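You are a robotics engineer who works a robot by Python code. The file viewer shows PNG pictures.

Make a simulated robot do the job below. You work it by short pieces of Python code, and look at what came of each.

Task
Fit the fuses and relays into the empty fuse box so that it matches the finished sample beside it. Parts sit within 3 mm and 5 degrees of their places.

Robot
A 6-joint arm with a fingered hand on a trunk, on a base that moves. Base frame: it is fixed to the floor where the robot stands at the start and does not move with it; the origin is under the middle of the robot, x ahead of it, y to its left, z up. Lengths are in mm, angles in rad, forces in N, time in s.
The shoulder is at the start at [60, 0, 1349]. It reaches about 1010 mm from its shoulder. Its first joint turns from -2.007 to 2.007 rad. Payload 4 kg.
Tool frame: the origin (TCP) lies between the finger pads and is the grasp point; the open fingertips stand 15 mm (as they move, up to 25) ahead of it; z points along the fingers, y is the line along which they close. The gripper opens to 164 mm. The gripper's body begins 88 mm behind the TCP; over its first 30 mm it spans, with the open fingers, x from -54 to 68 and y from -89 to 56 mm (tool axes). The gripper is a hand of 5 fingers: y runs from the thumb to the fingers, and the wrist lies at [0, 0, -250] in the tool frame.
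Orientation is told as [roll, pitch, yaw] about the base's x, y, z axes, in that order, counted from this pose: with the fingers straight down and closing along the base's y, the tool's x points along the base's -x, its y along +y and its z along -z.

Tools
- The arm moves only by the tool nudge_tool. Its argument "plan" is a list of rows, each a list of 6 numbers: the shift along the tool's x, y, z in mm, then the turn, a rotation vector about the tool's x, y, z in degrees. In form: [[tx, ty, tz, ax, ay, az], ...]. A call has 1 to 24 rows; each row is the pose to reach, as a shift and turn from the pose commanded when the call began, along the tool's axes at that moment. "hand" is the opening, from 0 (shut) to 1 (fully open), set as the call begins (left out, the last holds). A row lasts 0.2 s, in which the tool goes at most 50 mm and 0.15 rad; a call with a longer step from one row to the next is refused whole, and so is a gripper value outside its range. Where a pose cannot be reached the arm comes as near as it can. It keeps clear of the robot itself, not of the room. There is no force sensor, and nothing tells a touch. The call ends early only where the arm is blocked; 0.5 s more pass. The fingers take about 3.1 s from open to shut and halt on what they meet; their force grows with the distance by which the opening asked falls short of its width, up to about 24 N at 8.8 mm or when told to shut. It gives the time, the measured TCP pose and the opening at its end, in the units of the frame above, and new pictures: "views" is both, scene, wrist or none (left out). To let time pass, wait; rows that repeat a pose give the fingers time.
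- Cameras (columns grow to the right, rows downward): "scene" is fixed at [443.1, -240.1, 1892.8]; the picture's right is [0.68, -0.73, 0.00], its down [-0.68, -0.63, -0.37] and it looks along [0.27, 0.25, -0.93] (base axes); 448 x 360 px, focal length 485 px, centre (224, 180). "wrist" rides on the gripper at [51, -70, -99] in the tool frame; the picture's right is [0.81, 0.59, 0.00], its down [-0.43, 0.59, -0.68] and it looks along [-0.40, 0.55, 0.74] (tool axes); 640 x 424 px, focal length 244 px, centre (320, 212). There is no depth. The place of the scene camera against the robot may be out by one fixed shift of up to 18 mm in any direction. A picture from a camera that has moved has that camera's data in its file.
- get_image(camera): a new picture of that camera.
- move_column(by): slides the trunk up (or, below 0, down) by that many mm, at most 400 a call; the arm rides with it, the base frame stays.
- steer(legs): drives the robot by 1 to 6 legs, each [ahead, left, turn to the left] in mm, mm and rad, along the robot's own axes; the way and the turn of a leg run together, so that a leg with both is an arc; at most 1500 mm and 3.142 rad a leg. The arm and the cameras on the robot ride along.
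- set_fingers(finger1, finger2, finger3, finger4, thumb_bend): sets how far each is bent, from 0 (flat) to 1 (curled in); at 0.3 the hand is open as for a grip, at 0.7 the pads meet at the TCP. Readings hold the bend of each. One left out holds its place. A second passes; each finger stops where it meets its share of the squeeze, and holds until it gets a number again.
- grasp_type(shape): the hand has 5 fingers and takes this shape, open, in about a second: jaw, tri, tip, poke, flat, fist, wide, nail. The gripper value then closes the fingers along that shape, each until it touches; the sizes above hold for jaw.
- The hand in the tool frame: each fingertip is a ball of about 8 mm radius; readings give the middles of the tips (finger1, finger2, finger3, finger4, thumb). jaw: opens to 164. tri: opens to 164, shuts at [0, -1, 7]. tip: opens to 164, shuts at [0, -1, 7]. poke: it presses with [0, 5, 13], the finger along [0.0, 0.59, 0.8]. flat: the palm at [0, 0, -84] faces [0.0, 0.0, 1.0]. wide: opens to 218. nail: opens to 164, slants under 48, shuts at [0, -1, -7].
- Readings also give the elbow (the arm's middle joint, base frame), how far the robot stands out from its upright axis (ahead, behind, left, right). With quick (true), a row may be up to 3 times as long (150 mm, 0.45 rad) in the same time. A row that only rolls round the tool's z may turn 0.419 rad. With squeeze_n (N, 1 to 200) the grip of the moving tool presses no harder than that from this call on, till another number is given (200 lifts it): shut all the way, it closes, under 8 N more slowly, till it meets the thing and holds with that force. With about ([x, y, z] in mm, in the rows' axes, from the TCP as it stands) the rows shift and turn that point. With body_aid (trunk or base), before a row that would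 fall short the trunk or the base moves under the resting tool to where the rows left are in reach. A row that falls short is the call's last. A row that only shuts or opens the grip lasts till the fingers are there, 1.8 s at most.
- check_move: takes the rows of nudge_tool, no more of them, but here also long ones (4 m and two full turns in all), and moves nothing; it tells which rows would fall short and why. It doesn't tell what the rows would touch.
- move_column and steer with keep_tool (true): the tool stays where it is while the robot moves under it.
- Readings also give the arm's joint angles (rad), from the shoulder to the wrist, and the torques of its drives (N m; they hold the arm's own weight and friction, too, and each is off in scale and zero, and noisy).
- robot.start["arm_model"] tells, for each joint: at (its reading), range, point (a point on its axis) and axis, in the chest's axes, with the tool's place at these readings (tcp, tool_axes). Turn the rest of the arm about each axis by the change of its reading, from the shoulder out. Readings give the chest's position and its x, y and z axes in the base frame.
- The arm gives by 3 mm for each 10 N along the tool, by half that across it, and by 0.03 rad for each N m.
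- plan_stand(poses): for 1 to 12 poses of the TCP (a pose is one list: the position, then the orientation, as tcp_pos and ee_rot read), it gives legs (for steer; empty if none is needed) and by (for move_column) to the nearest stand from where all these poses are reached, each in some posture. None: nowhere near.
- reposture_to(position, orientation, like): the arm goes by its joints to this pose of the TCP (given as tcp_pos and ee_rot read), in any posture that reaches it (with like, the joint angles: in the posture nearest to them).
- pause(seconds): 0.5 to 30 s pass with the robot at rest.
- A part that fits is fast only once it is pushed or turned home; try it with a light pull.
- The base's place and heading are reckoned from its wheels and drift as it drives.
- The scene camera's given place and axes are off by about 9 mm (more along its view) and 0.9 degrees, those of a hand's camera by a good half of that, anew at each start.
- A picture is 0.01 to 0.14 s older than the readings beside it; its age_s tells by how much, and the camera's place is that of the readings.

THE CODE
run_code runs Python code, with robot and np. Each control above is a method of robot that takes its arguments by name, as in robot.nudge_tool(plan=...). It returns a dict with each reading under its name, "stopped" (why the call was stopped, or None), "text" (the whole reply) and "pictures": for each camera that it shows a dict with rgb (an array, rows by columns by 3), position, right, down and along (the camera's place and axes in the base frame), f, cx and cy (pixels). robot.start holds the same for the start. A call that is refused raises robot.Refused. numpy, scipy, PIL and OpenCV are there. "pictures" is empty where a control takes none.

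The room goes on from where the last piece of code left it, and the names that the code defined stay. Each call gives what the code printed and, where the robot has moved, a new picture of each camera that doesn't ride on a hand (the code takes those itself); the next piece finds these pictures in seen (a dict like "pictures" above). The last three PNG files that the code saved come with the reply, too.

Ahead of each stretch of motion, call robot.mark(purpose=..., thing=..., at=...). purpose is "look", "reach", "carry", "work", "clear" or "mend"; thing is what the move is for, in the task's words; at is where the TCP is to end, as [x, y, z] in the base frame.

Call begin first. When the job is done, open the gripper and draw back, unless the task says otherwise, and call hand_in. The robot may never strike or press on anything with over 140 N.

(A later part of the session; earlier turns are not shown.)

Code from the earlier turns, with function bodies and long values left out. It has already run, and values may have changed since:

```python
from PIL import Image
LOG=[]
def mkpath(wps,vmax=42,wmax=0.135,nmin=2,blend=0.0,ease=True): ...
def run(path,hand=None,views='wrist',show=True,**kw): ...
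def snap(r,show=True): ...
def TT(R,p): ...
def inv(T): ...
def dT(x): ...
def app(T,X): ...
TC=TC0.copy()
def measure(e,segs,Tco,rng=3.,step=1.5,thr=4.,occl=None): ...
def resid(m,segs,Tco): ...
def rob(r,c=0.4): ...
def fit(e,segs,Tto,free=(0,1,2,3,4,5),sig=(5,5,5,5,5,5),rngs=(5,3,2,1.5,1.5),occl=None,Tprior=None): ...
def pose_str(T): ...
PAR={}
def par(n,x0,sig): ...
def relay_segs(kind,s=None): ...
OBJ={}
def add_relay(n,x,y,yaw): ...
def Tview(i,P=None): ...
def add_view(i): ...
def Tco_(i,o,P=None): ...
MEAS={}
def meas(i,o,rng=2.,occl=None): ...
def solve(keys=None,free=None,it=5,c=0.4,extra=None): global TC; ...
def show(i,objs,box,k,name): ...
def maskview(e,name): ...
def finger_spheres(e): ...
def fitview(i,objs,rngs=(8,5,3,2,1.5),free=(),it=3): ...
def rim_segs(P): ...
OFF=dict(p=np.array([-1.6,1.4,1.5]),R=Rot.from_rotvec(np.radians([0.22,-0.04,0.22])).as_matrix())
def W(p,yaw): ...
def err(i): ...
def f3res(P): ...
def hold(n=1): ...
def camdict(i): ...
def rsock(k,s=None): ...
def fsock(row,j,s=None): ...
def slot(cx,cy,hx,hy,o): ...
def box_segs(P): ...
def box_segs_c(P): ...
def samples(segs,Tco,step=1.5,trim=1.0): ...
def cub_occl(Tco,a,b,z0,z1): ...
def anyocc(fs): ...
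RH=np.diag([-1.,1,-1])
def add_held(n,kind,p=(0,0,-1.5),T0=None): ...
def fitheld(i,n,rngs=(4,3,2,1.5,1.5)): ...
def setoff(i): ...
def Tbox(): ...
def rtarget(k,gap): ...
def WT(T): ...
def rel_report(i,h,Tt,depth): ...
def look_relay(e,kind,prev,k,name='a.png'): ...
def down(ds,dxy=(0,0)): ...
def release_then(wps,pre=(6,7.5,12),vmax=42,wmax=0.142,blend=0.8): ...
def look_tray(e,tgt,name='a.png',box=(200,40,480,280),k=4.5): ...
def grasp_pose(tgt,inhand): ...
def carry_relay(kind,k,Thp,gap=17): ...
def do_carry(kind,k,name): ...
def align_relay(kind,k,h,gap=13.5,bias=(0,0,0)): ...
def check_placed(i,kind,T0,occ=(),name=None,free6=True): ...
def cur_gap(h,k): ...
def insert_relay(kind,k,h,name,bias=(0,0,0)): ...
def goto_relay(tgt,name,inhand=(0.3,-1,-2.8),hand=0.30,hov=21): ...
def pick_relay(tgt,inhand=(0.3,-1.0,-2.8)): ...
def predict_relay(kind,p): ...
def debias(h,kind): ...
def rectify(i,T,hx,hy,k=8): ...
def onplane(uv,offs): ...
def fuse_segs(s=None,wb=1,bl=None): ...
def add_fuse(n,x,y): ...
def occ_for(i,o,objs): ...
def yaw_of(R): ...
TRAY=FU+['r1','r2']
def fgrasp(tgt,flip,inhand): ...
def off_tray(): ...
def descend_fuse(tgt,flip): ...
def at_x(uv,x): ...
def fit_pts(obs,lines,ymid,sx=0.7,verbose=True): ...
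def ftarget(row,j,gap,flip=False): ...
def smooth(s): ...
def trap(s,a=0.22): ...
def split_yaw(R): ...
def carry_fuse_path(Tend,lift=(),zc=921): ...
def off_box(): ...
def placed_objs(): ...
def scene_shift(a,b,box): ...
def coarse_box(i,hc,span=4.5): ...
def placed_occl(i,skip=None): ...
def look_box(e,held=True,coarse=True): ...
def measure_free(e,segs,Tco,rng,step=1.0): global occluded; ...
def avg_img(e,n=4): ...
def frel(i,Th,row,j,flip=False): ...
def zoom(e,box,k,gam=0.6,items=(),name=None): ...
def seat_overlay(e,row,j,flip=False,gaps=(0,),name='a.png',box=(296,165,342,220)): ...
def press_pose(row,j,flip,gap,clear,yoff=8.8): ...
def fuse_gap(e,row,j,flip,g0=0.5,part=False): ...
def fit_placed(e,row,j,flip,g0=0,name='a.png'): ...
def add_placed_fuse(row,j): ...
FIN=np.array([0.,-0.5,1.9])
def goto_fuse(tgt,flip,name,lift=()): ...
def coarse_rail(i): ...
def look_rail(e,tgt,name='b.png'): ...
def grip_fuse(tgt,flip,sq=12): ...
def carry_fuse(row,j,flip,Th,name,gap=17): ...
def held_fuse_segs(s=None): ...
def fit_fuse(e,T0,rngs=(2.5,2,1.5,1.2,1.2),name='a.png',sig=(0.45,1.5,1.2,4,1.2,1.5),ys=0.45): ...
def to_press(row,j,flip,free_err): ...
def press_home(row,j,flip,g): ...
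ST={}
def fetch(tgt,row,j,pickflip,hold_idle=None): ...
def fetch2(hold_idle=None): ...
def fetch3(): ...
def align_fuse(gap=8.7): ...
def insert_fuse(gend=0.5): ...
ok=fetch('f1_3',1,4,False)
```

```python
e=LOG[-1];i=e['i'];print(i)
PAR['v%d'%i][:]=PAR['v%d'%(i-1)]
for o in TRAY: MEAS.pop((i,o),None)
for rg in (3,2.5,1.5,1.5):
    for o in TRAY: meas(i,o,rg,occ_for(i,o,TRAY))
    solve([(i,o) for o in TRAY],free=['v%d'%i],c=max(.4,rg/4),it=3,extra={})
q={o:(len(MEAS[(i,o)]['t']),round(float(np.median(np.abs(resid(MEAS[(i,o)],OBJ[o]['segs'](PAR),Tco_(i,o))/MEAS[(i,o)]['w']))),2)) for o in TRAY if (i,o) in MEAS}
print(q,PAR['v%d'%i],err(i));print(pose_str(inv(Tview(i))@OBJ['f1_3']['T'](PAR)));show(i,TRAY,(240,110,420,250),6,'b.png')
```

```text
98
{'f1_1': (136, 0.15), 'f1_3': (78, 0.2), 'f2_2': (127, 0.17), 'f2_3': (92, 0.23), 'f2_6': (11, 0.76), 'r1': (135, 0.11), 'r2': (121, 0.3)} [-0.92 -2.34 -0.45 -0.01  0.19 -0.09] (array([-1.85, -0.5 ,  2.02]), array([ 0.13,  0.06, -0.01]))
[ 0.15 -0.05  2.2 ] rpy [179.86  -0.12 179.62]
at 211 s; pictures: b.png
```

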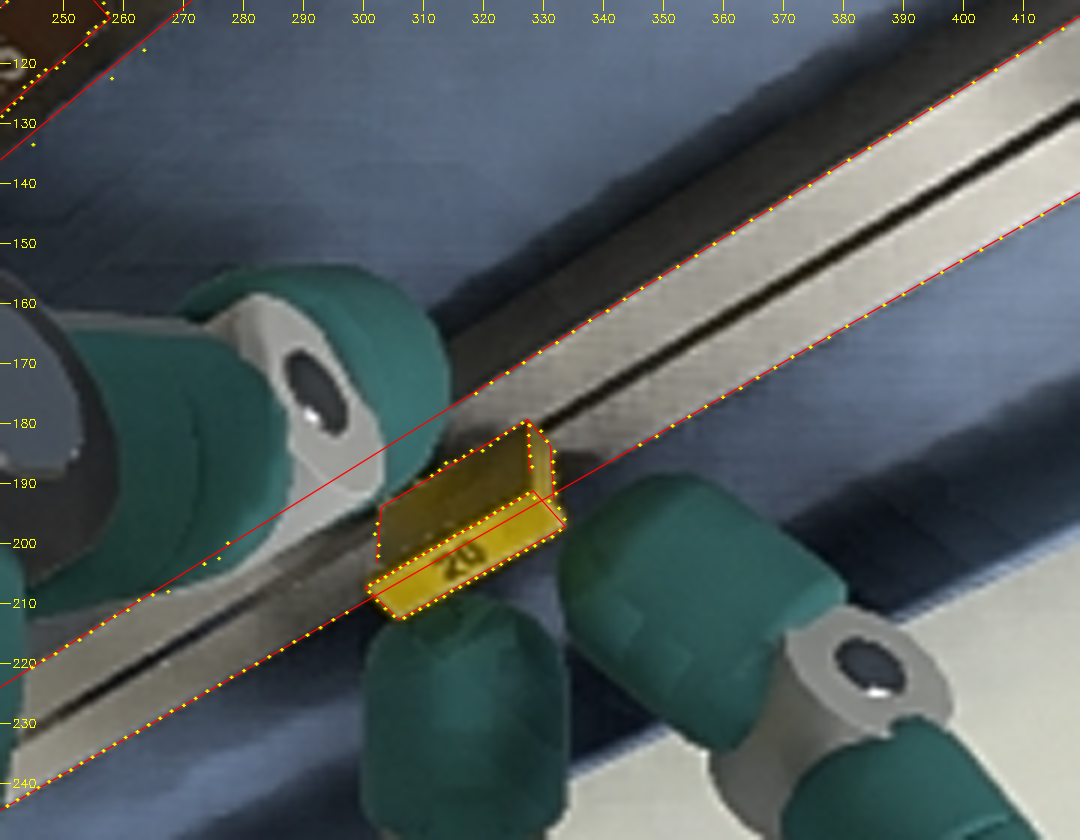

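```python
def coarse_rail(i):
    best=None
    for dx in np.arange(-4.5,4.6,1.5):
        for dy in np.arange(-4,4.1,1.0):
            PAR['v%d'%i][:]=[dx,dy,0,0,0,0];sc=0
            for o in TRAY:
                T=Tco_(i,o)
                if o[0]=='f' and np.linalg.norm(T[:3,3])>230: continue
                m=measure(LOG[i],OBJ[o]['segs'](PAR),T,1.5,step=2.5)
                if m is not None and len(m['t']): r=resid(m,OBJ[o]['segs'](PAR),T)/m['w'];sc+=(m['w']*np.exp(-0.5*(r/0.9)**2)).sum()*(1 if o[0]=='f' else 0.4)
            if best is None or sc>best[0]: best=(sc,dx,dy)
    PAR['v%d'%i][:]=[best[1],best[2],0,0,0,0]
coarse_rail(98);print('coarse now',PAR['v98'])
PAR['v98'][:]=[-0.92,-2.34,-0.45,-0.01,0.19,-0.09]
def close_fuse(tgt,sq=12):
    D=inv(Tview(LOG[-1]['i']))@OBJ[tgt]['T'](PAR)
    e=run(hold(1),hand=0.0,squeeze_n=sq,show=False);TRAY.remove(tgt);avg_img(e);print('  tips',e['r']['fingertips'])
    return TT(RH,D[:3,3])
def grip_fuse(tgt,flip,sq=12):
    e=descend_fuse(tgt,flip);q=look_rail(e,tgt,None);D=inv(Tview(e['i']))@OBJ[tgt]['T'](PAR)
    if q[1]>0.5 or np.abs(D[:3,3]-FIN).max()>1.8:
        print('NOT GRIPPING');show(e['i'],TRAY,(240,110,420,250),6,'b.png');return None
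    return close_fuse(tgt,sq)
def fetch2(hold_idle=None,Tpre=None):
    tgt,row,j,flip,name=[ST[k] for k in('tgt','row','j','flip','name')]
    if Tpre is None: Tpre=grip_fuse(tgt,not flip)
    if Tpre is None: return False
    tp=np.array(LOG[-1]['r']['fingertips']);w=(tp[1,1]+tp[2,1])/2-tp[4,1]
    ST['Tpre']=Tpre;ymid=tp[4,1]+w/2
    T=fit_fuse(LOG[-1],TT(RH,[Tpre[0,3],ymid,Tpre[2,3]-1.8]),name='c.png');ST['Th']=T
    if not(12.5<w<17.5) or abs(ymid)>2.5 or tp[[1,2,4],2].mean()<4.8: print('CHECK GRIP',w,ymid);return False
    if hold_idle if hold_idle is not None else row==1: snap(robot.set_fingers(finger1=0.0,finger4=0.0),False)
    return fetch3()
ok=fetch2(Tpre=close_fuse('f1_3'));print(ok)
```

```text
coarse now [-1.5 -2.   0.   0.   0.   0. ]
  tips [[104.2, -33.7, -3.1], [5.9, 8.6, 6.6], [-5.7, 8.6, 6.7], [-103.5, -32.6, -2.6], [-0.3, -6.1, 4.3]]
  held [0.15 1.4  0.28] rpy [177.03   0.23 179.95] sd [0.24 0.36 0.51 1.89 0.91 1.25] n 35 med 0.3 ymid 1.25 0.17 tip [ 0.07  0.44 18.75]
#101 cmd [618.35  73.29 889.29]
t 218.8 stop None tcp [615.3, 75.6, 892.1] rot [0.018, -0.001, 3.132] w 102.6
  tips [[111.4, -36.3, -9.8], [5.9, 8.6, 6.6], [-5.7, 8.6, 6.7], [-111.8, -36.7, -10.2], [-0.3, -6.1, 4.3]] bend [0.0, 0.68, 0.68, 0.07, 0.71]
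  q [-0.522, 0.564, 0.0, 2.108, -0.026, 0.478, 2.128] tau [1.02, -18.45, -2.34, -6.03, 0.11, 0.01, 0.01] chest [176.8, -140.0, 1208.9] base [173.7, -143.3, 0.002]
  fits {'box': (687, 0.15), 'P_r2': (28, 0.36), 'P_r3': (51, 0.11), 'P_f01': (37, 0.88), 'P_f02': (112, 0.22)}
  v [ 0.26  0.33 -0.39  0.11  0.15  0.  ] arm err [-2.34  2.01  3.3 ] [ 0.21 -0.04  0.37]
  held [0.29 1.61 0.19] rpy [176.53   0.43 179.93] sd [0.24 0.34 0.5  1.65 0.91 1.3 ] n 34 med 0.27 ymid 1.25 0.02 tip [ 0.15  0.49 18.66]
  fuse vs seat: top [-0.28 -1.01 12.28] blades [-0.15 -1.86 12.3 ] rpy [-2.63 -0.4   0.18]
True
at 219 s; pictures: scene, c.png, a.png
```

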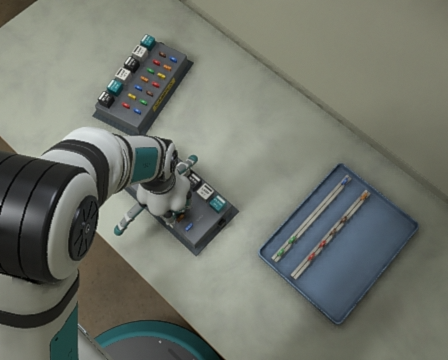

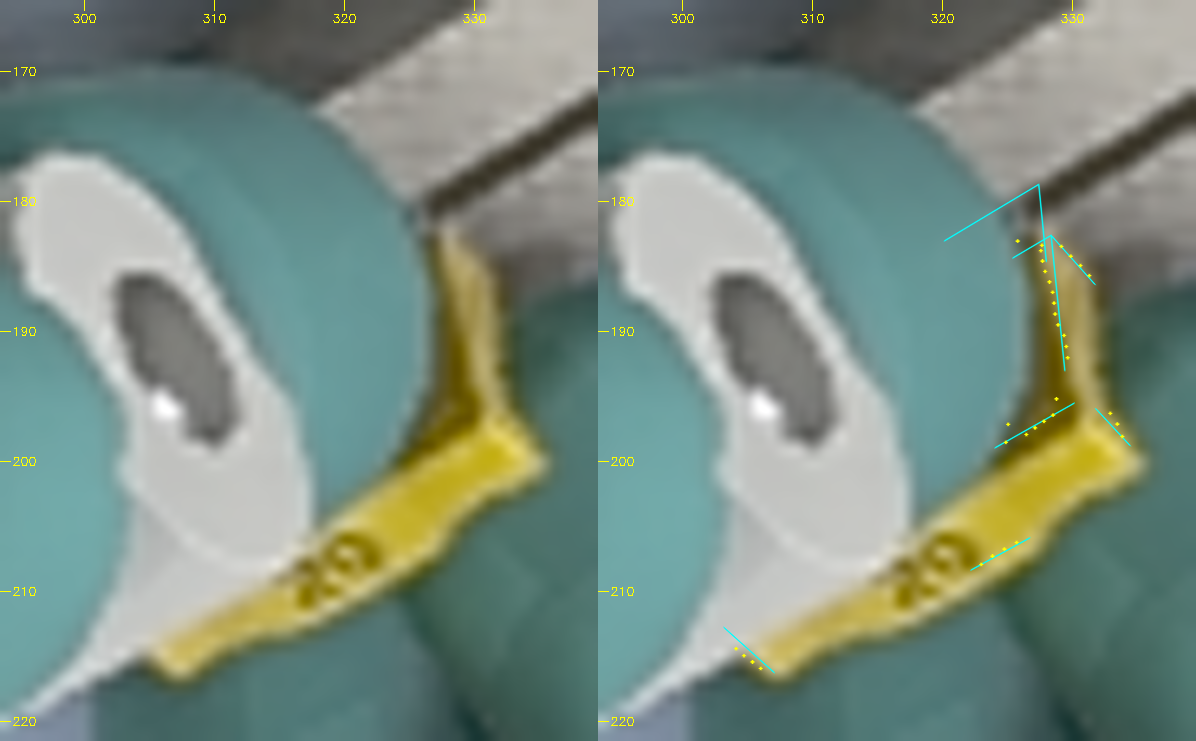

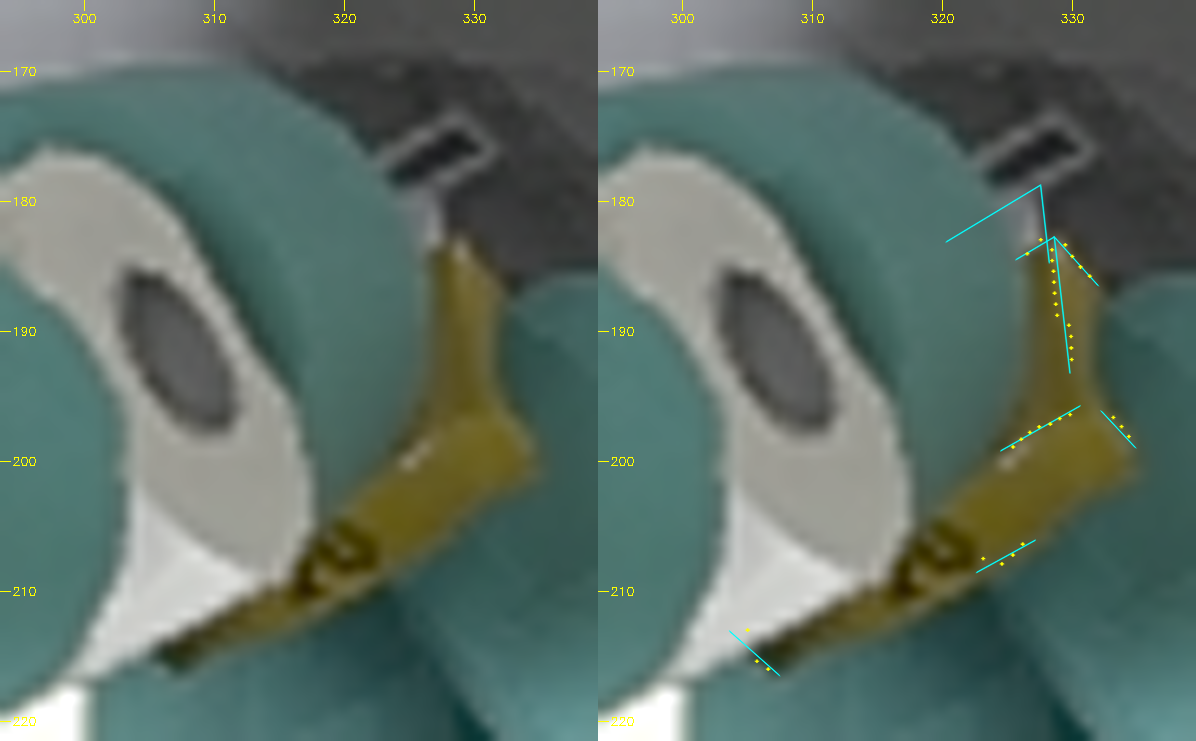

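```python
ST['Th']=ST['Th']@dT(np.array([0,0,0,-0.7,0,0]));print(app(ST['Th'],[0,0,-18.5]))
def align_fuse(gap=8.3):
    row,j,flip,name=[ST[k] for k in('row','j','flip','name')]
    setoff(LOG[-1]['i']);Th=ST['Th']
    e=run(mkpath([WT(ftarget(row,j,gap,flip)@inv(Th))],nmin=2),show=False);look_box(e)
    frel(e['i'],Th,row,j,flip)
    T=fit_fuse(e,TT(RH,[ST['Tpre'][0,3],Th[1,3],Th[2,3]]),rngs=(2,1.2,0.9,0.8));ST['Th2']=T;frel(e['i'],T,row,j,flip);print(e['r']['fingertips'])
    b=(314,166,338,200);C=inv(Tview(e['i'])@TC)@ftarget(row,j,(inv(ftarget(row,j,0,flip))@Tview(e['i'])@Th)[2,3],flip)
    Image.fromarray(np.hstack([zoom(e,b,24,.65),zoom(e,b,24,.65,[(fuse_segs(bl=PAR['bl']),C,(0,255,0))])])).save('b.png')
align_fuse()
```

```text
[ 0.15  0.26 18.64]
  fits {'box': (696, 0.16), 'P_r2': (15, 0.27), 'P_r3': (38, 0.16), 'P_f01': (17, 0.37), 'P_f02': (121, 0.2)}
  v [ 1.12 -0.31 -0.72  0.15  0.14 -0.07] arm err [-3.13  1.25  3.12] [0.35 0.03 0.11]
  fuse vs seat: top [0.78 0.77 8.12] blades [0.8  0.72 8.12] rpy [-0.15 -0.07 -0.26]
  held [0.26 1.8  0.14] rpy [ 174.85    0.21 -179.93] sd [0.23 0.32 0.47 1.56 0.91 1.26] n 36 med 0.18 ymid 1.25 0.03 tip [ 0.2   0.14 18.57]
  fuse vs seat: top [0.81 0.96 8.18] blades [0.75 0.59 8.18] rpy [-1.13  0.16 -0.39]
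[[111.4, -36.3, -9.8], [5.9, 8.6, 6.6], [-5.7, 8.6, 6.7], [-111.8, -36.7, -10.2], [-0.3, -6.1, 4.3]]
at 220 s; pictures: scene, a.png, b.png
```

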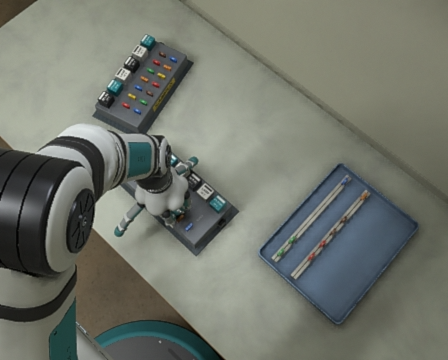

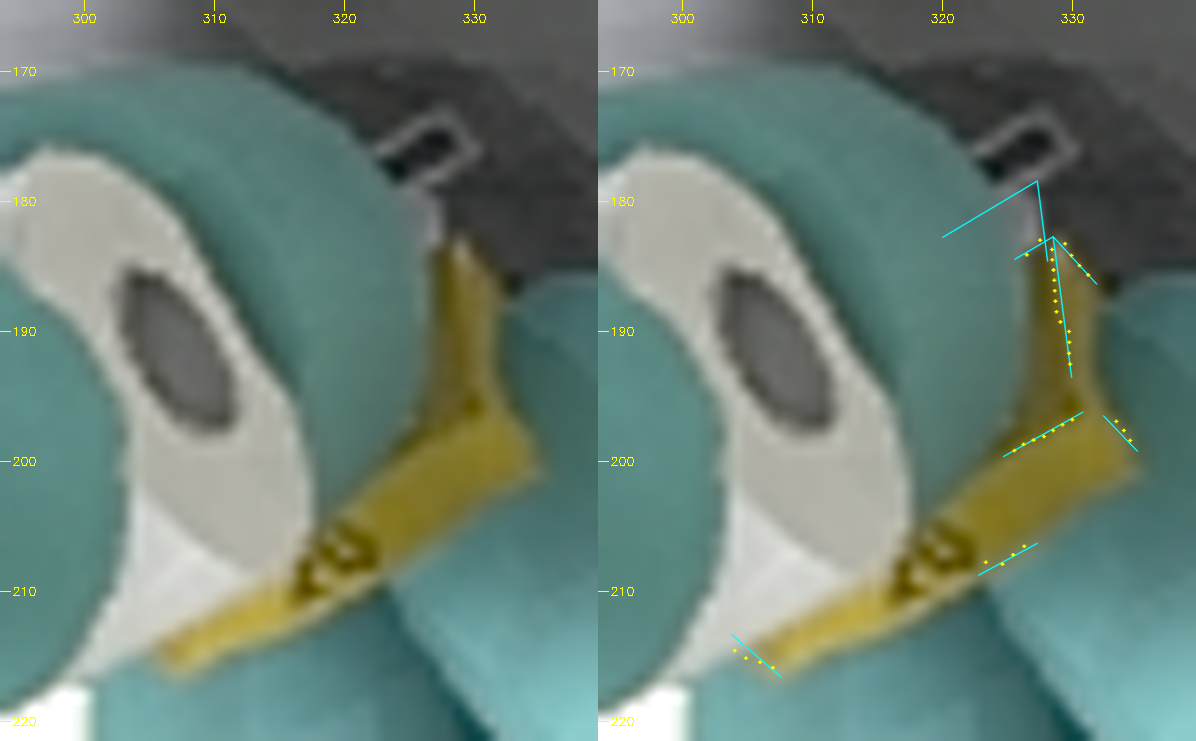

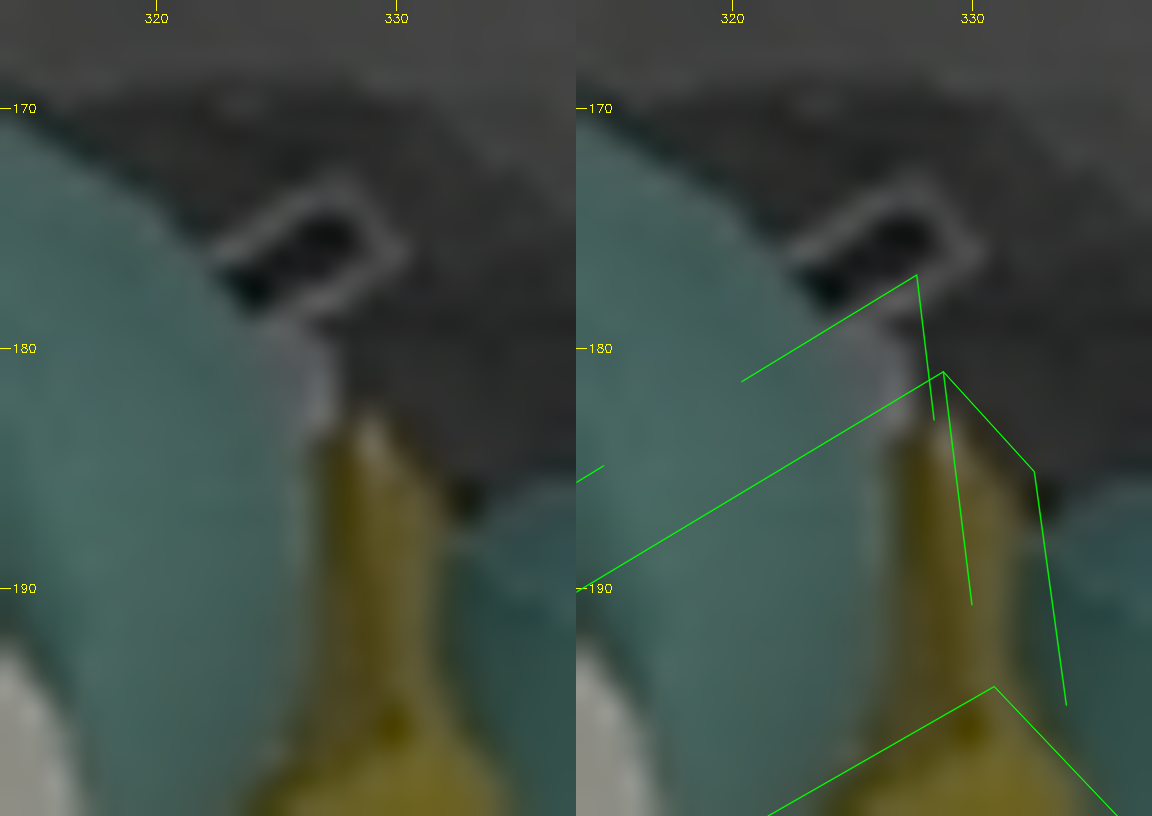

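```python
EM={0:np.array([-2.45,1.6]),1:np.array([-2.85,1.55])}
def feed_fuse(gs=(7.4,6.0,4.6),k=0.45):
    row,j,flip,name=[ST[k_] for k_ in('row','j','flip','name')]
    i0=LOG[-1]['i'];setoff(i0);OFF['p'][:2]=EM[row]+k*(OFF['p'][:2]-EM[row]);ST['free']=(OFF['p'].copy(),err(i0)[1]);Th=ST['Th']
    D=inv(ftarget(row,j,0,flip))@Tview(i0)@Th
    robot.mark(purpose='work',thing=name,at=[round(float(v)) for v in (ftarget(row,j,3,flip)@inv(Th))[:3,3]])
    gs=([9.3] if D[2,3]>10.3 else [])+list(gs)
    e=run([WT(ftarget(row,j,g,flip)@inv(Th)) for g in gs],show=False);look_box(e);i=e['i']
    print('  fed: tool over box',round(Tview(i)[2,3]-PAR['box'][2],2),'tips',e['r']['fingertips'],'tau',LOG[i0]['r']['joint torques'][1:4:2],e['r']['joint torques'][1:4:2])
    D=frel(i,Th,row,j,flip)
    T=fit_fuse(e,TT(RH,Th[:3,3]),rngs=(2,1.2,0.9,0.8),name=None);D2=frel(i,T,row,j,flip)
    b=(314,166,338,200);C=inv(Tview(i)@TC)@ftarget(row,j,D[2,3],flip)
    Image.fromarray(np.hstack([zoom(e,b,24,.65),zoom(e,b,24,.65,[(fuse_segs(bl=PAR['bl']),C,(0,255,0))])])).save('b.png')
    return (D[2,3]+D2[2,3])/2
def push_fuse(d=(1.2,3.0,4.6)):
    row,j,flip,name=[ST[k_] for k_ in('row','j','flip','name')];Th=ST['Th']
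    e=run(down(d),hand=0.0,squeeze_n=22,show=False);look_box(e);i=e['i']
    print('  pushed: tool over box',round(Tview(i)[2,3]-PAR['box'][2],2),'tips',e['r']['fingertips'],'tau',e['r']['joint torques'][1:4:2],'gap',fuse_gap(e,row,j,flip,4.0))
    T=fit_fuse(e,TT(RH,Th[:3,3]-[0,0,0.8]),rngs=(2,1.2,0.9,0.8),name=None);D=frel(i,T,row,j,flip)
    seat_overlay(e,row,j,flip,gaps=(4,),name='c.png');return D[2,3]
ST['Th']=ST['Th2']@dT(np.array([0,0,0,0.4,0,0]))
g=feed_fuse();print(g)
```

```text
fits {'box': (689, 0.17), 'P_r2': (30, 0.21), 'P_r3': (21, 0.52), 'P_f01': (26, 0.6), 'P_f02': (124, 0.16)}
  v [ 1.65 -0.24  0.32  0.05  0.2  -0.01] arm err [-3.26  1.47  3.83] [ 0.24 -0.03  0.17]
  fed: tool over box 17.21 tips [[111.4, -36.3, -9.8], [5.9, 8.6, 6.6], [-5.7, 8.6, 6.7], [-111.8, -36.7, -10.2], [-0.3, -6.1, 4.3]] tau [-17.59, -5.84] [-17.4, -6.34]
  fuse vs seat: top [ 0.28 -0.05  5.32] blades [ 0.26 -0.02  5.32] rpy [0.11 0.06 0.06]
  held [ 0.3   1.65 -0.48] rpy [ 176.72   -0.07 -179.48] sd [0.24 0.34 0.49 1.81 0.97 1.29] n 35 med 0.22 ymid 1.25 0.0 tip [ 0.33  0.59 17.99]
  fuse vs seat: top [ 0.25 -0.25  5.93] blades [0.13 0.26 5.93] rpy [ 1.58  0.39 -0.36]
5.622418377507987
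at 221 s; pictures: scene, b.png
```

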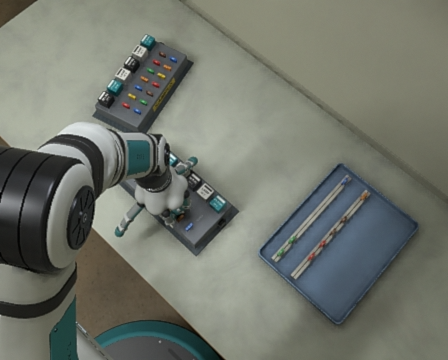

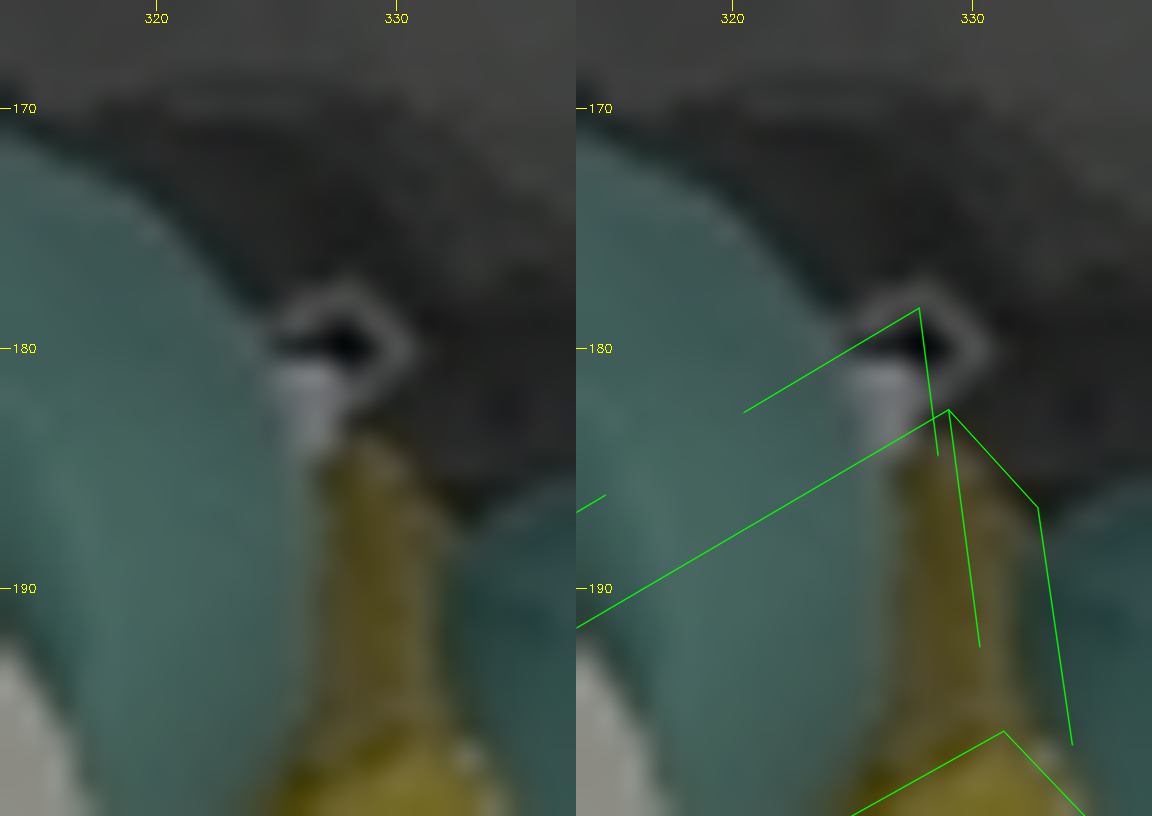

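```python
g=push_fuse();print(g)
```

```text
fits {'box': (664, 0.16), 'P_r2': (21, 0.15), 'P_f16': (8, 0.62), 'P_f01': (31, 0.5), 'P_f02': (135, 0.23)}
  v [-0.9   0.2  -1.24  0.04  0.07  0.08] arm err [-2.08  1.4   5.48] [ 0.36 -0.44  0.28]
  pushed: tool over box 14.25 tips [[104.8, -33.6, -4.0], [4.7, 8.0, 6.7], [-5.9, 9.2, 6.2], [-99.9, -33.7, -1.1], [-0.3, -6.1, 4.3]] tau [-15.75, -4.39] gap [ 0.07 -0.04  6.25]
  held [-0.    1.52 -1.25] rpy [ 177.93    0.69 -179.94] sd [0.23 0.33 0.47 1.69 0.89 1.24] n 37 med 0.12 ymid 1.25 0.01 tip [-0.22  0.85 17.24]
  fuse vs seat: top [-0.62 -0.38  3.72] blades [-0.62  0.48  3.74] rpy [ 2.67 -0.    0.14]
3.7186903377949623
at 222 s; pictures: scene, c.png
```

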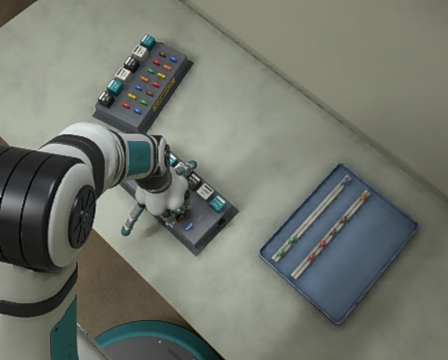

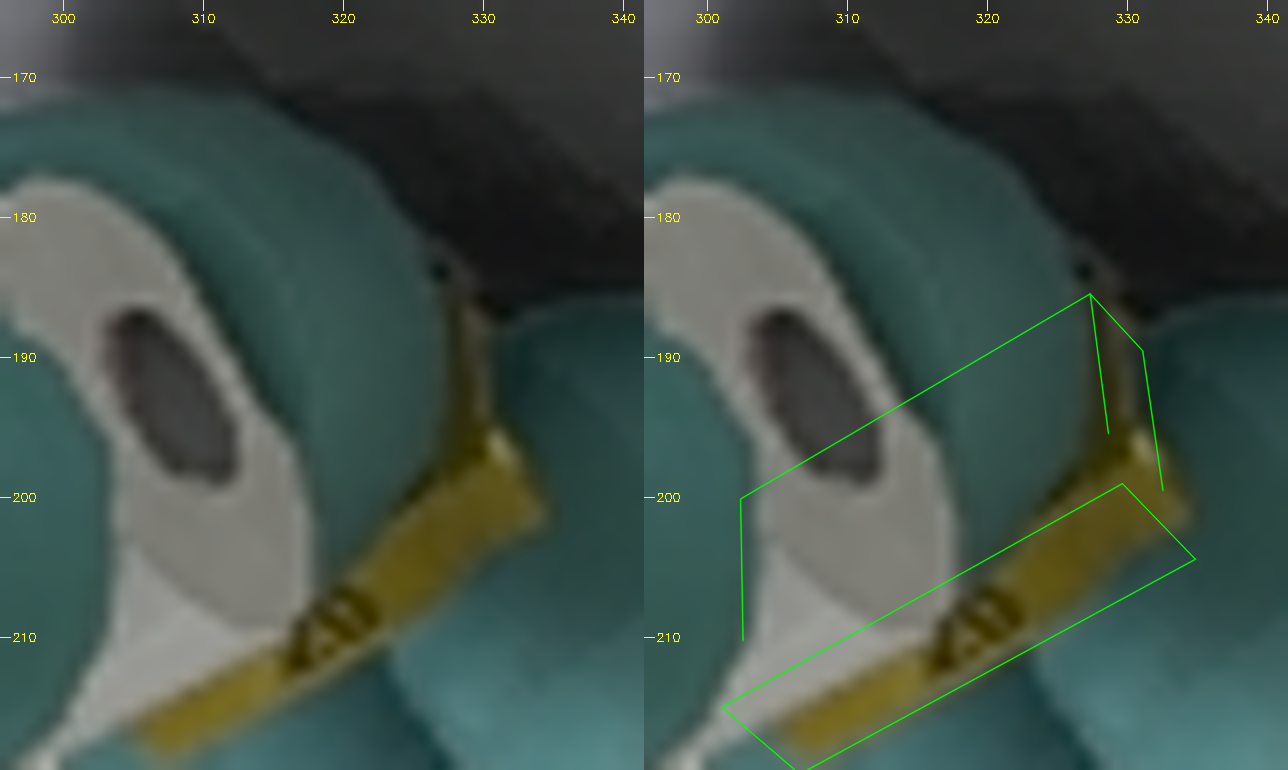

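```python
x=to_press(1,4,True,ST['free'])
```

```text
fits {'box': (628, 0.13), 'P_r2': (56, 0.18), 'P_r3': (31, 0.25), 'P_f01': (60, 0.26), 'P_f02': (96, 0.14)}
  v [ 1.15 -0.94  0.1   0.04  0.18  0.03] arm err [-2.88  1.3   2.83] [ 0.23 -0.09  0.28]
  bend [0.09, 0.68, 0.67, 0.0, 0.67] [[7.7, 11.1, 5.7], [-8.5, 10.9, 5.6]]
  seat in tool [-0.17 10.34 20.83] rpy [ 179.88    0.12 -179.83]
  placed: base [-0.14  0.1   2.63] rot [-1.69  0.1  -0.56] top [-0.12  0.45  2.62] sd [0.23 0.24 0.5  1.33 2.27 1.44] 41
at 223 s; pictures: scene, a.png
```

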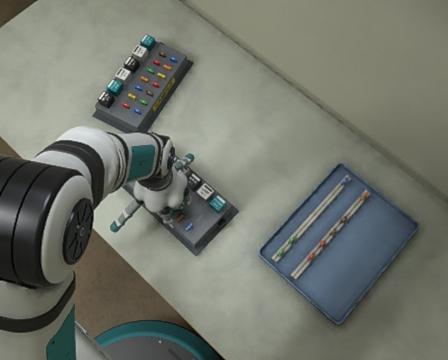

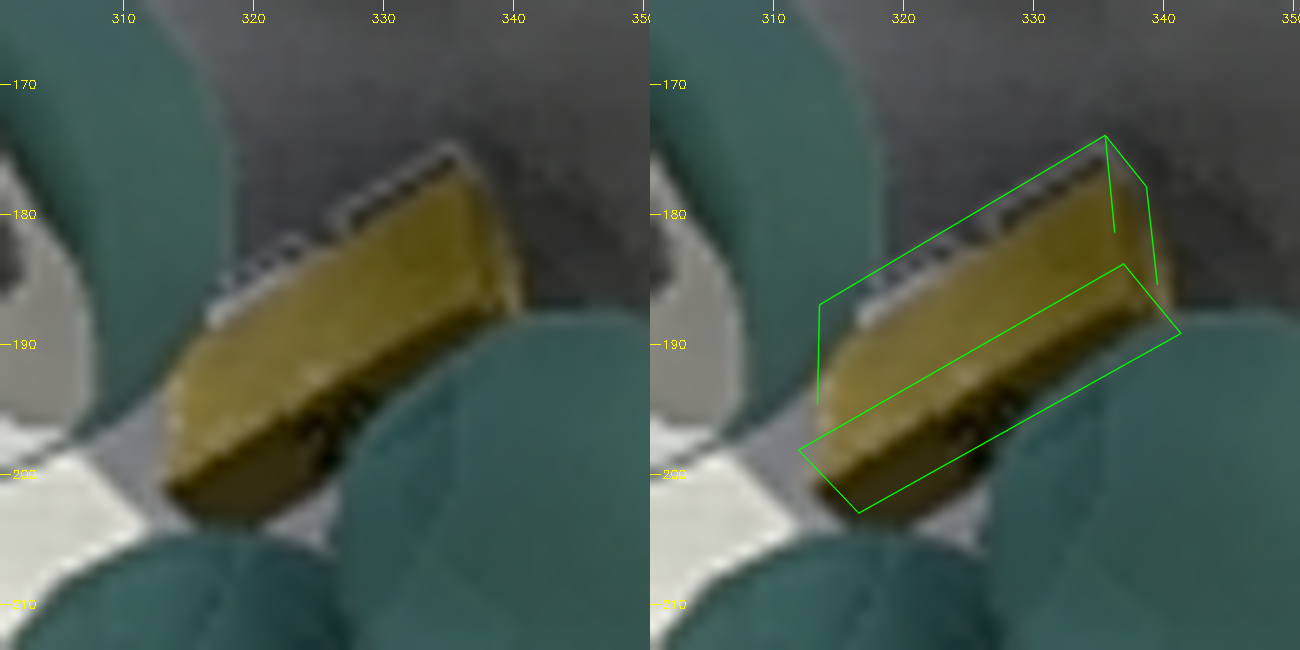

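```python
press_home(1,4,True,3)
e=LOG[-1];Image.fromarray(zoom(e,(330,20,640,330),3,.7,[(OBJ[o]['segs'](PAR),Tco_(e['i'],o),(0,255,0)) for o in placed_objs()])).save('a.png')
```

```text
fits {'box': (644, 0.14), 'P_r2': (58, 0.16), 'P_r3': (15, 0.38), 'P_f01': (61, 0.32), 'P_f02': (106, 0.17)}
  v [ 0.57  0.59  0.31  0.08  0.13 -0.02] arm err [-2.31  1.41  8.56] [-0.11 -0.36  0.39]
  pressed: tool over box 24.53 tips [[6.9, 10.5, 4.9], [-6.8, 9.5, 5.0]] tau [-11.63, -3.37] gap [ 0.03 -0.01 -1.5 ]
at 225 s; pictures: scene, b.png, a.png
```

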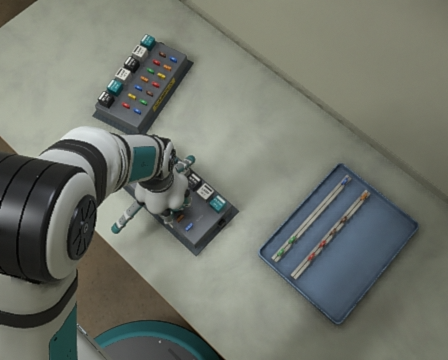

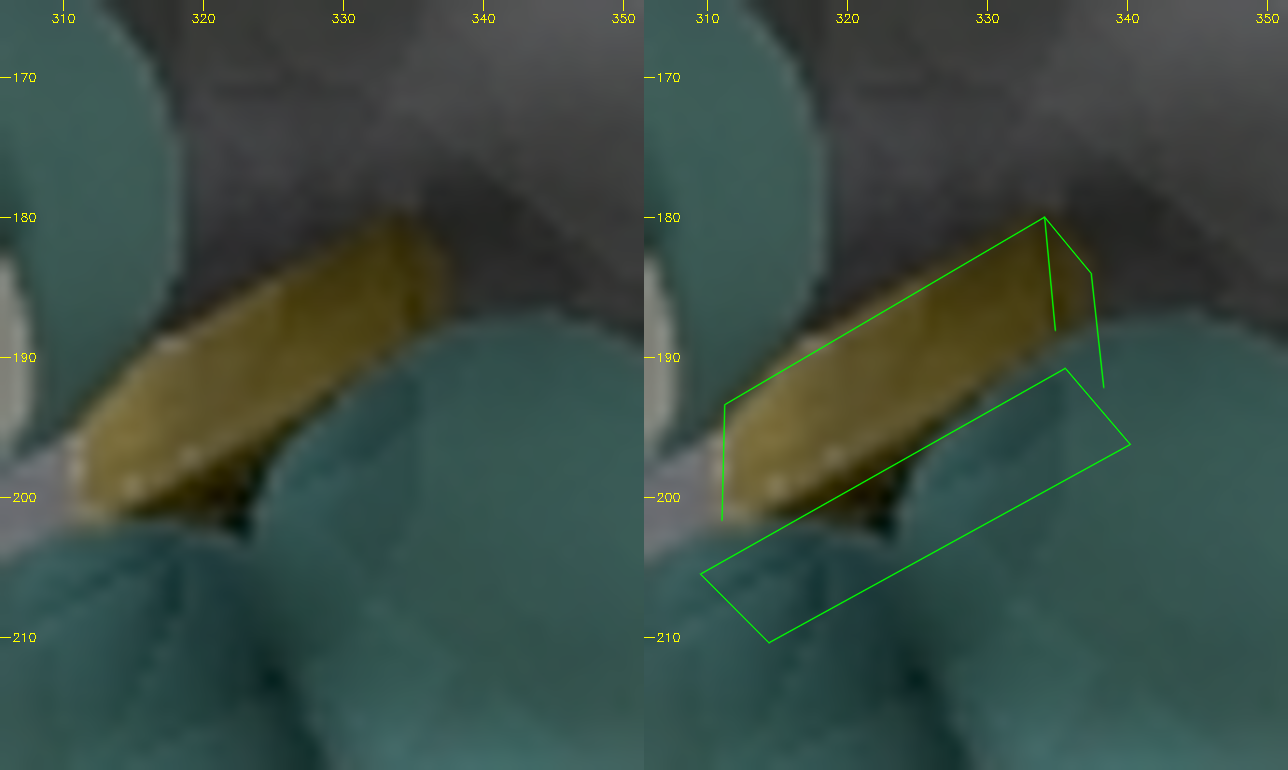

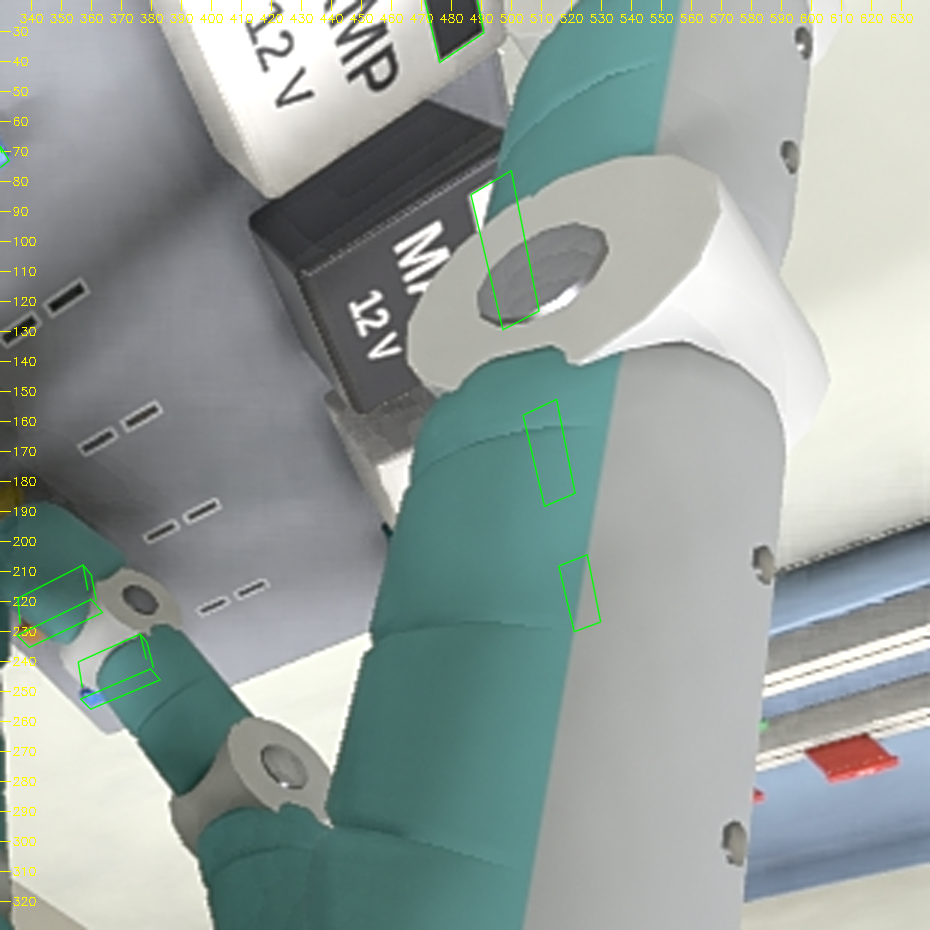

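```python
add_placed_fuse(1,4)
def push_fuse(d=(1.2,3.0,4.6)):
    row,j,flip,name=[ST[k_] for k_ in('row','j','flip','name')];Th=ST['Th']
    e=run(down(d),hand=0.0 if row==0 else None,squeeze_n=22,show=False);look_box(e);i=e['i']
    print('  pushed: tool over box',round(Tview(i)[2,3]-PAR['box'][2],2),'tips',e['r']['fingertips'],'tau',e['r']['joint torques'][1:4:2])
    T=fit_fuse(e,TT(RH,Th[:3,3]-[0,0,0.8]),rngs=(2,1.2,0.9,0.8),name=None);D=frel(i,T,row,j,flip)
    seat_overlay(e,row,j,flip,gaps=(4,),name='c.png');return D[2,3]
ok=fetch('f2_6',0,3,True);print(ok)
```

```text
#107 cmd [ 943.87 -224.18  866.45]
t 229.0 stop None tcp [941.8, -222.4, 869.2] rot [0.002, 0.001, 3.132] w 18.2
  tips [[108.0, -35.7, -5.9], [9.7, 14.4, 7.2], [-10.5, 14.5, 6.7], [-111.8, -35.8, -10.4], [0.3, -17.2, 6.2]] bend [0.09, 0.65, 0.65, 0.0, 0.65]
  q [0.113, 1.204, 0.0, 0.916, -0.003, 1.018, 1.47] tau [0.87, -28.19, -1.96, -10.17, 0.28, 0.15, 0.01] chest [177.8, -141.5, 1209.0] base [173.7, -143.3, 0.002]
18
  fits {'f1_0': (38, 0.22), 'f1_1': (41, 0.17), 'f1_6': (72, 0.35), 'f2_6': (42, 0.25), 'r1': (207, 0.11), 'r2': (44, 0.3)}
  v [-0.41  2.42  0.67  0.02 -0.04  0.06] arm err [-2.62  0.61  2.23] [-0.1   0.12  0.49]
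  target in tool [ 0.24 -1.34 18.92] rpy [-179.85    0.07    0.29]
  fits {'f1_0': (26, 0.31), 'f1_1': (29, 0.23), 'f1_6': (63, 0.33), 'f2_6': (72, 0.25), 'r1': (192, 0.18), 'r2': (56, 0.2)}
  v [ 0.63  2.58  0.91  0.06 -0.02 -0.12] arm err [-1.2   0.17  2.69] [ 0.14 -0.15  0.27]
  target in tool [-1.45 -0.9   2.86] rpy [179.75  -0.27  -0.22]
  tips [[103.2, -33.5, -2.3], [6.7, 5.9, 6.5], [-6.3, 7.1, 5.9], [-103.2, -32.6, -3.2], [-0.5, -8.9, 6.0]]
  held [-1.57 -1.24 -0.3 ] rpy [-179.1    -0.19  179.32] sd [0.23 0.33 0.47 2.14 0.82 1.3 ] n 35 med 0.22 ymid -1.2 -0.05 tip [-1.5  -0.95 18.2 ]
#110 cmd [649.16 100.73 888.76]
t 237.2 stop None tcp [646.7, 101.3, 892.8] rot [0.019, 0.001, -0.017] w 4.7
  tips [[89.0, -29.0, 4.8], [6.7, 5.9, 6.5], [-6.3, 7.1, 5.9], [-89.3, -29.2, 4.4], [0.5, -8.4, 5.8]] bend [0.27, 0.7, 0.7, 0.27, 0.69]
  q [-0.524, 0.621, 0.0, 1.995, 0.035, 0.511, -1.061] tau [0.92, -18.97, -2.01, -6.47, 0.16, 0.12, 0.09] chest [176.4, -139.7, 1208.8] base [173.7, -143.3, 0.002]
  fits {'box': (650, 0.13), 'P_r1': (13, 0.28), 'P_r2': (38, 0.17), 'P_r4': (52, 0.15), 'P_r5': (108, 0.12), 'P_f16': (12, 0.38), 'P_f15': (117, 0.22), 'P_f14': (107, 0.2)}
  v [-0.83 -0.94 -0.91  0.03 -0.04 -0.02] arm err [-2.21  1.29  3.18] [ 0.15 -0.19 -0.03]
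  held [-1.07 -1.23 -0.74] rpy [-177.79    0.22  179.2 ] sd [0.25 0.33 0.47 1.85 0.93 1.24] n 35 med 0.18 ymid -0.95 0.02 tip [-1.13 -0.52 17.75]
  fuse vs seat: top [-0.23  0.48 12.52] blades [-0.1   1.56 12.55] rpy [ 3.31 -0.43  0.51]
True
at 237 s; pictures: scene, b.png, c.png, a.png
```

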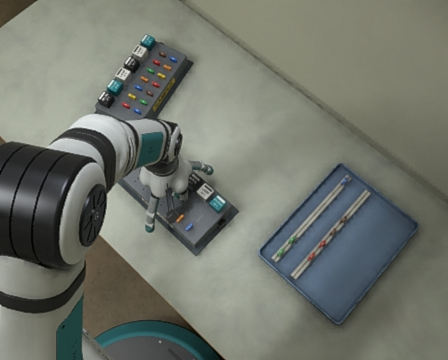

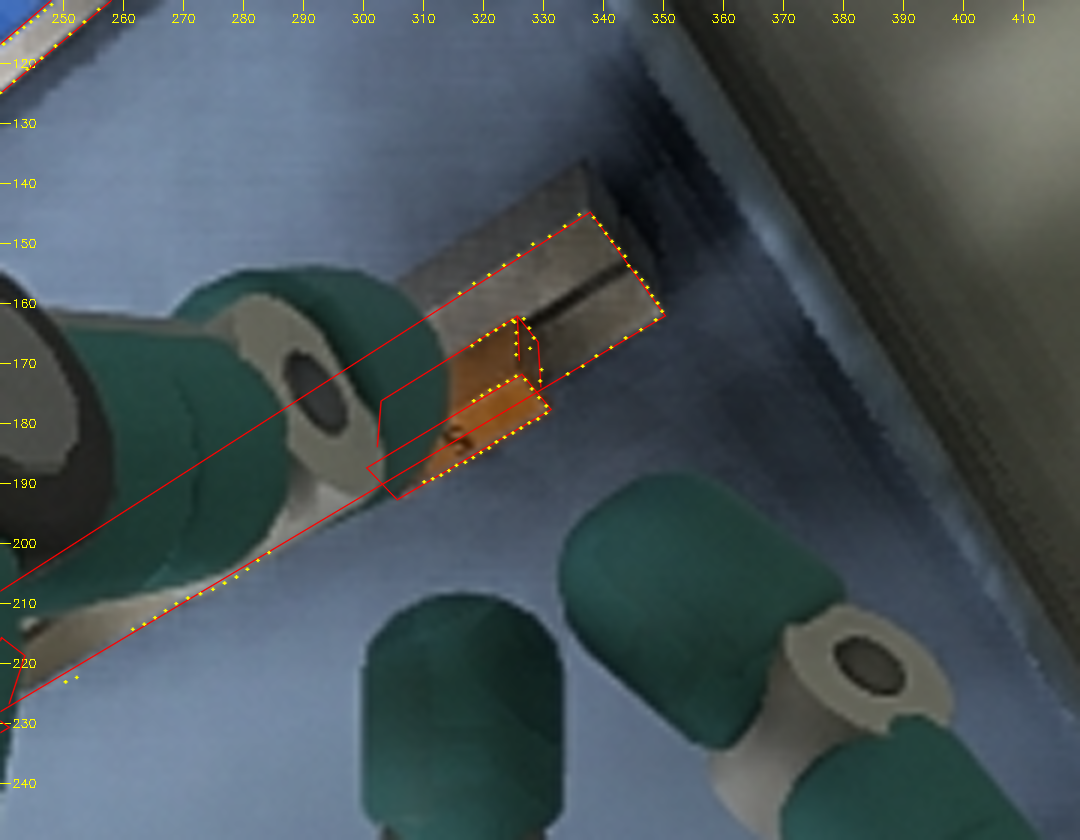

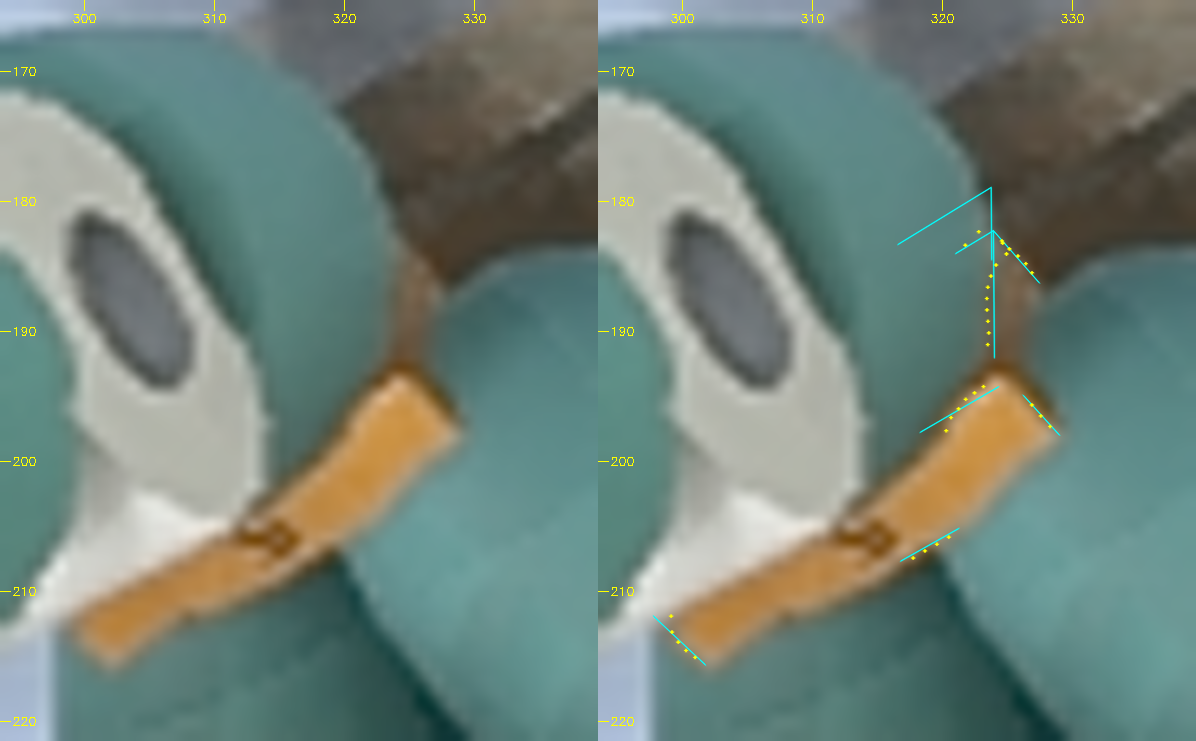

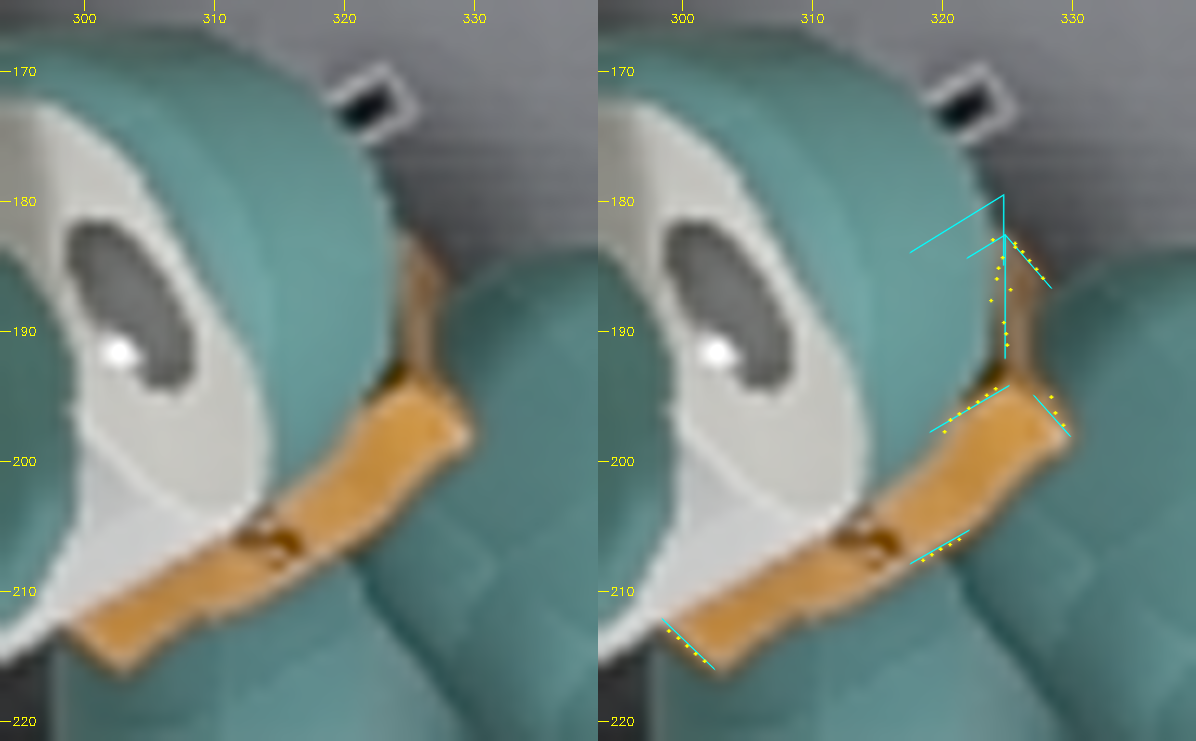

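```python
ST['Th']=ST['Th']@dT(np.array([0,0,0,-0.4,0,0]));print(app(ST['Th'],[0,0,-18.5]))
align_fuse()
```

```text
[-1.13 -0.65 17.75]
  fits {'box': (621, 0.13), 'P_r1': (12, 0.32), 'P_r2': (42, 0.18), 'P_r4': (51, 0.15), 'P_r5': (104, 0.12), 'P_f00': (8, 0.49), 'P_f16': (32, 0.39), 'P_f01': (15, 0.24), 'P_f15': (88, 0.17), 'P_f14': (104, 0.31)}
  v [-0.04  0.54 -0.04  0.17 -0.09  0.03] arm err [-2.36  0.68  2.86] [ 0.05 -0.02 -0.05]
  fuse vs seat: top [-0.14 -0.61  7.98] blades [-0.2  -0.64  7.98] rpy [-0.11  0.17 -0.02]
  held [-1.34 -0.83 -0.29] rpy [-177.7     0.51  178.7 ] sd [0.27 0.34 0.48 1.77 0.99 1.3 ] n 35 med 0.29 ymid -0.15 0.44 tip [-1.49 -0.08 18.19]
  fuse vs seat: top [ 0.13 -0.22  7.52] blades [ 0.17 -0.1   7.52] rpy [ 0.39 -0.1   0.5 ]
[[89.0, -29.0, 4.8], [6.7, 5.9, 6.5], [-6.3, 7.1, 5.9], [-89.3, -29.2, 4.4], [0.1, -6.8, 5.0]]
at 238 s; pictures: scene, a.png, b.png
```

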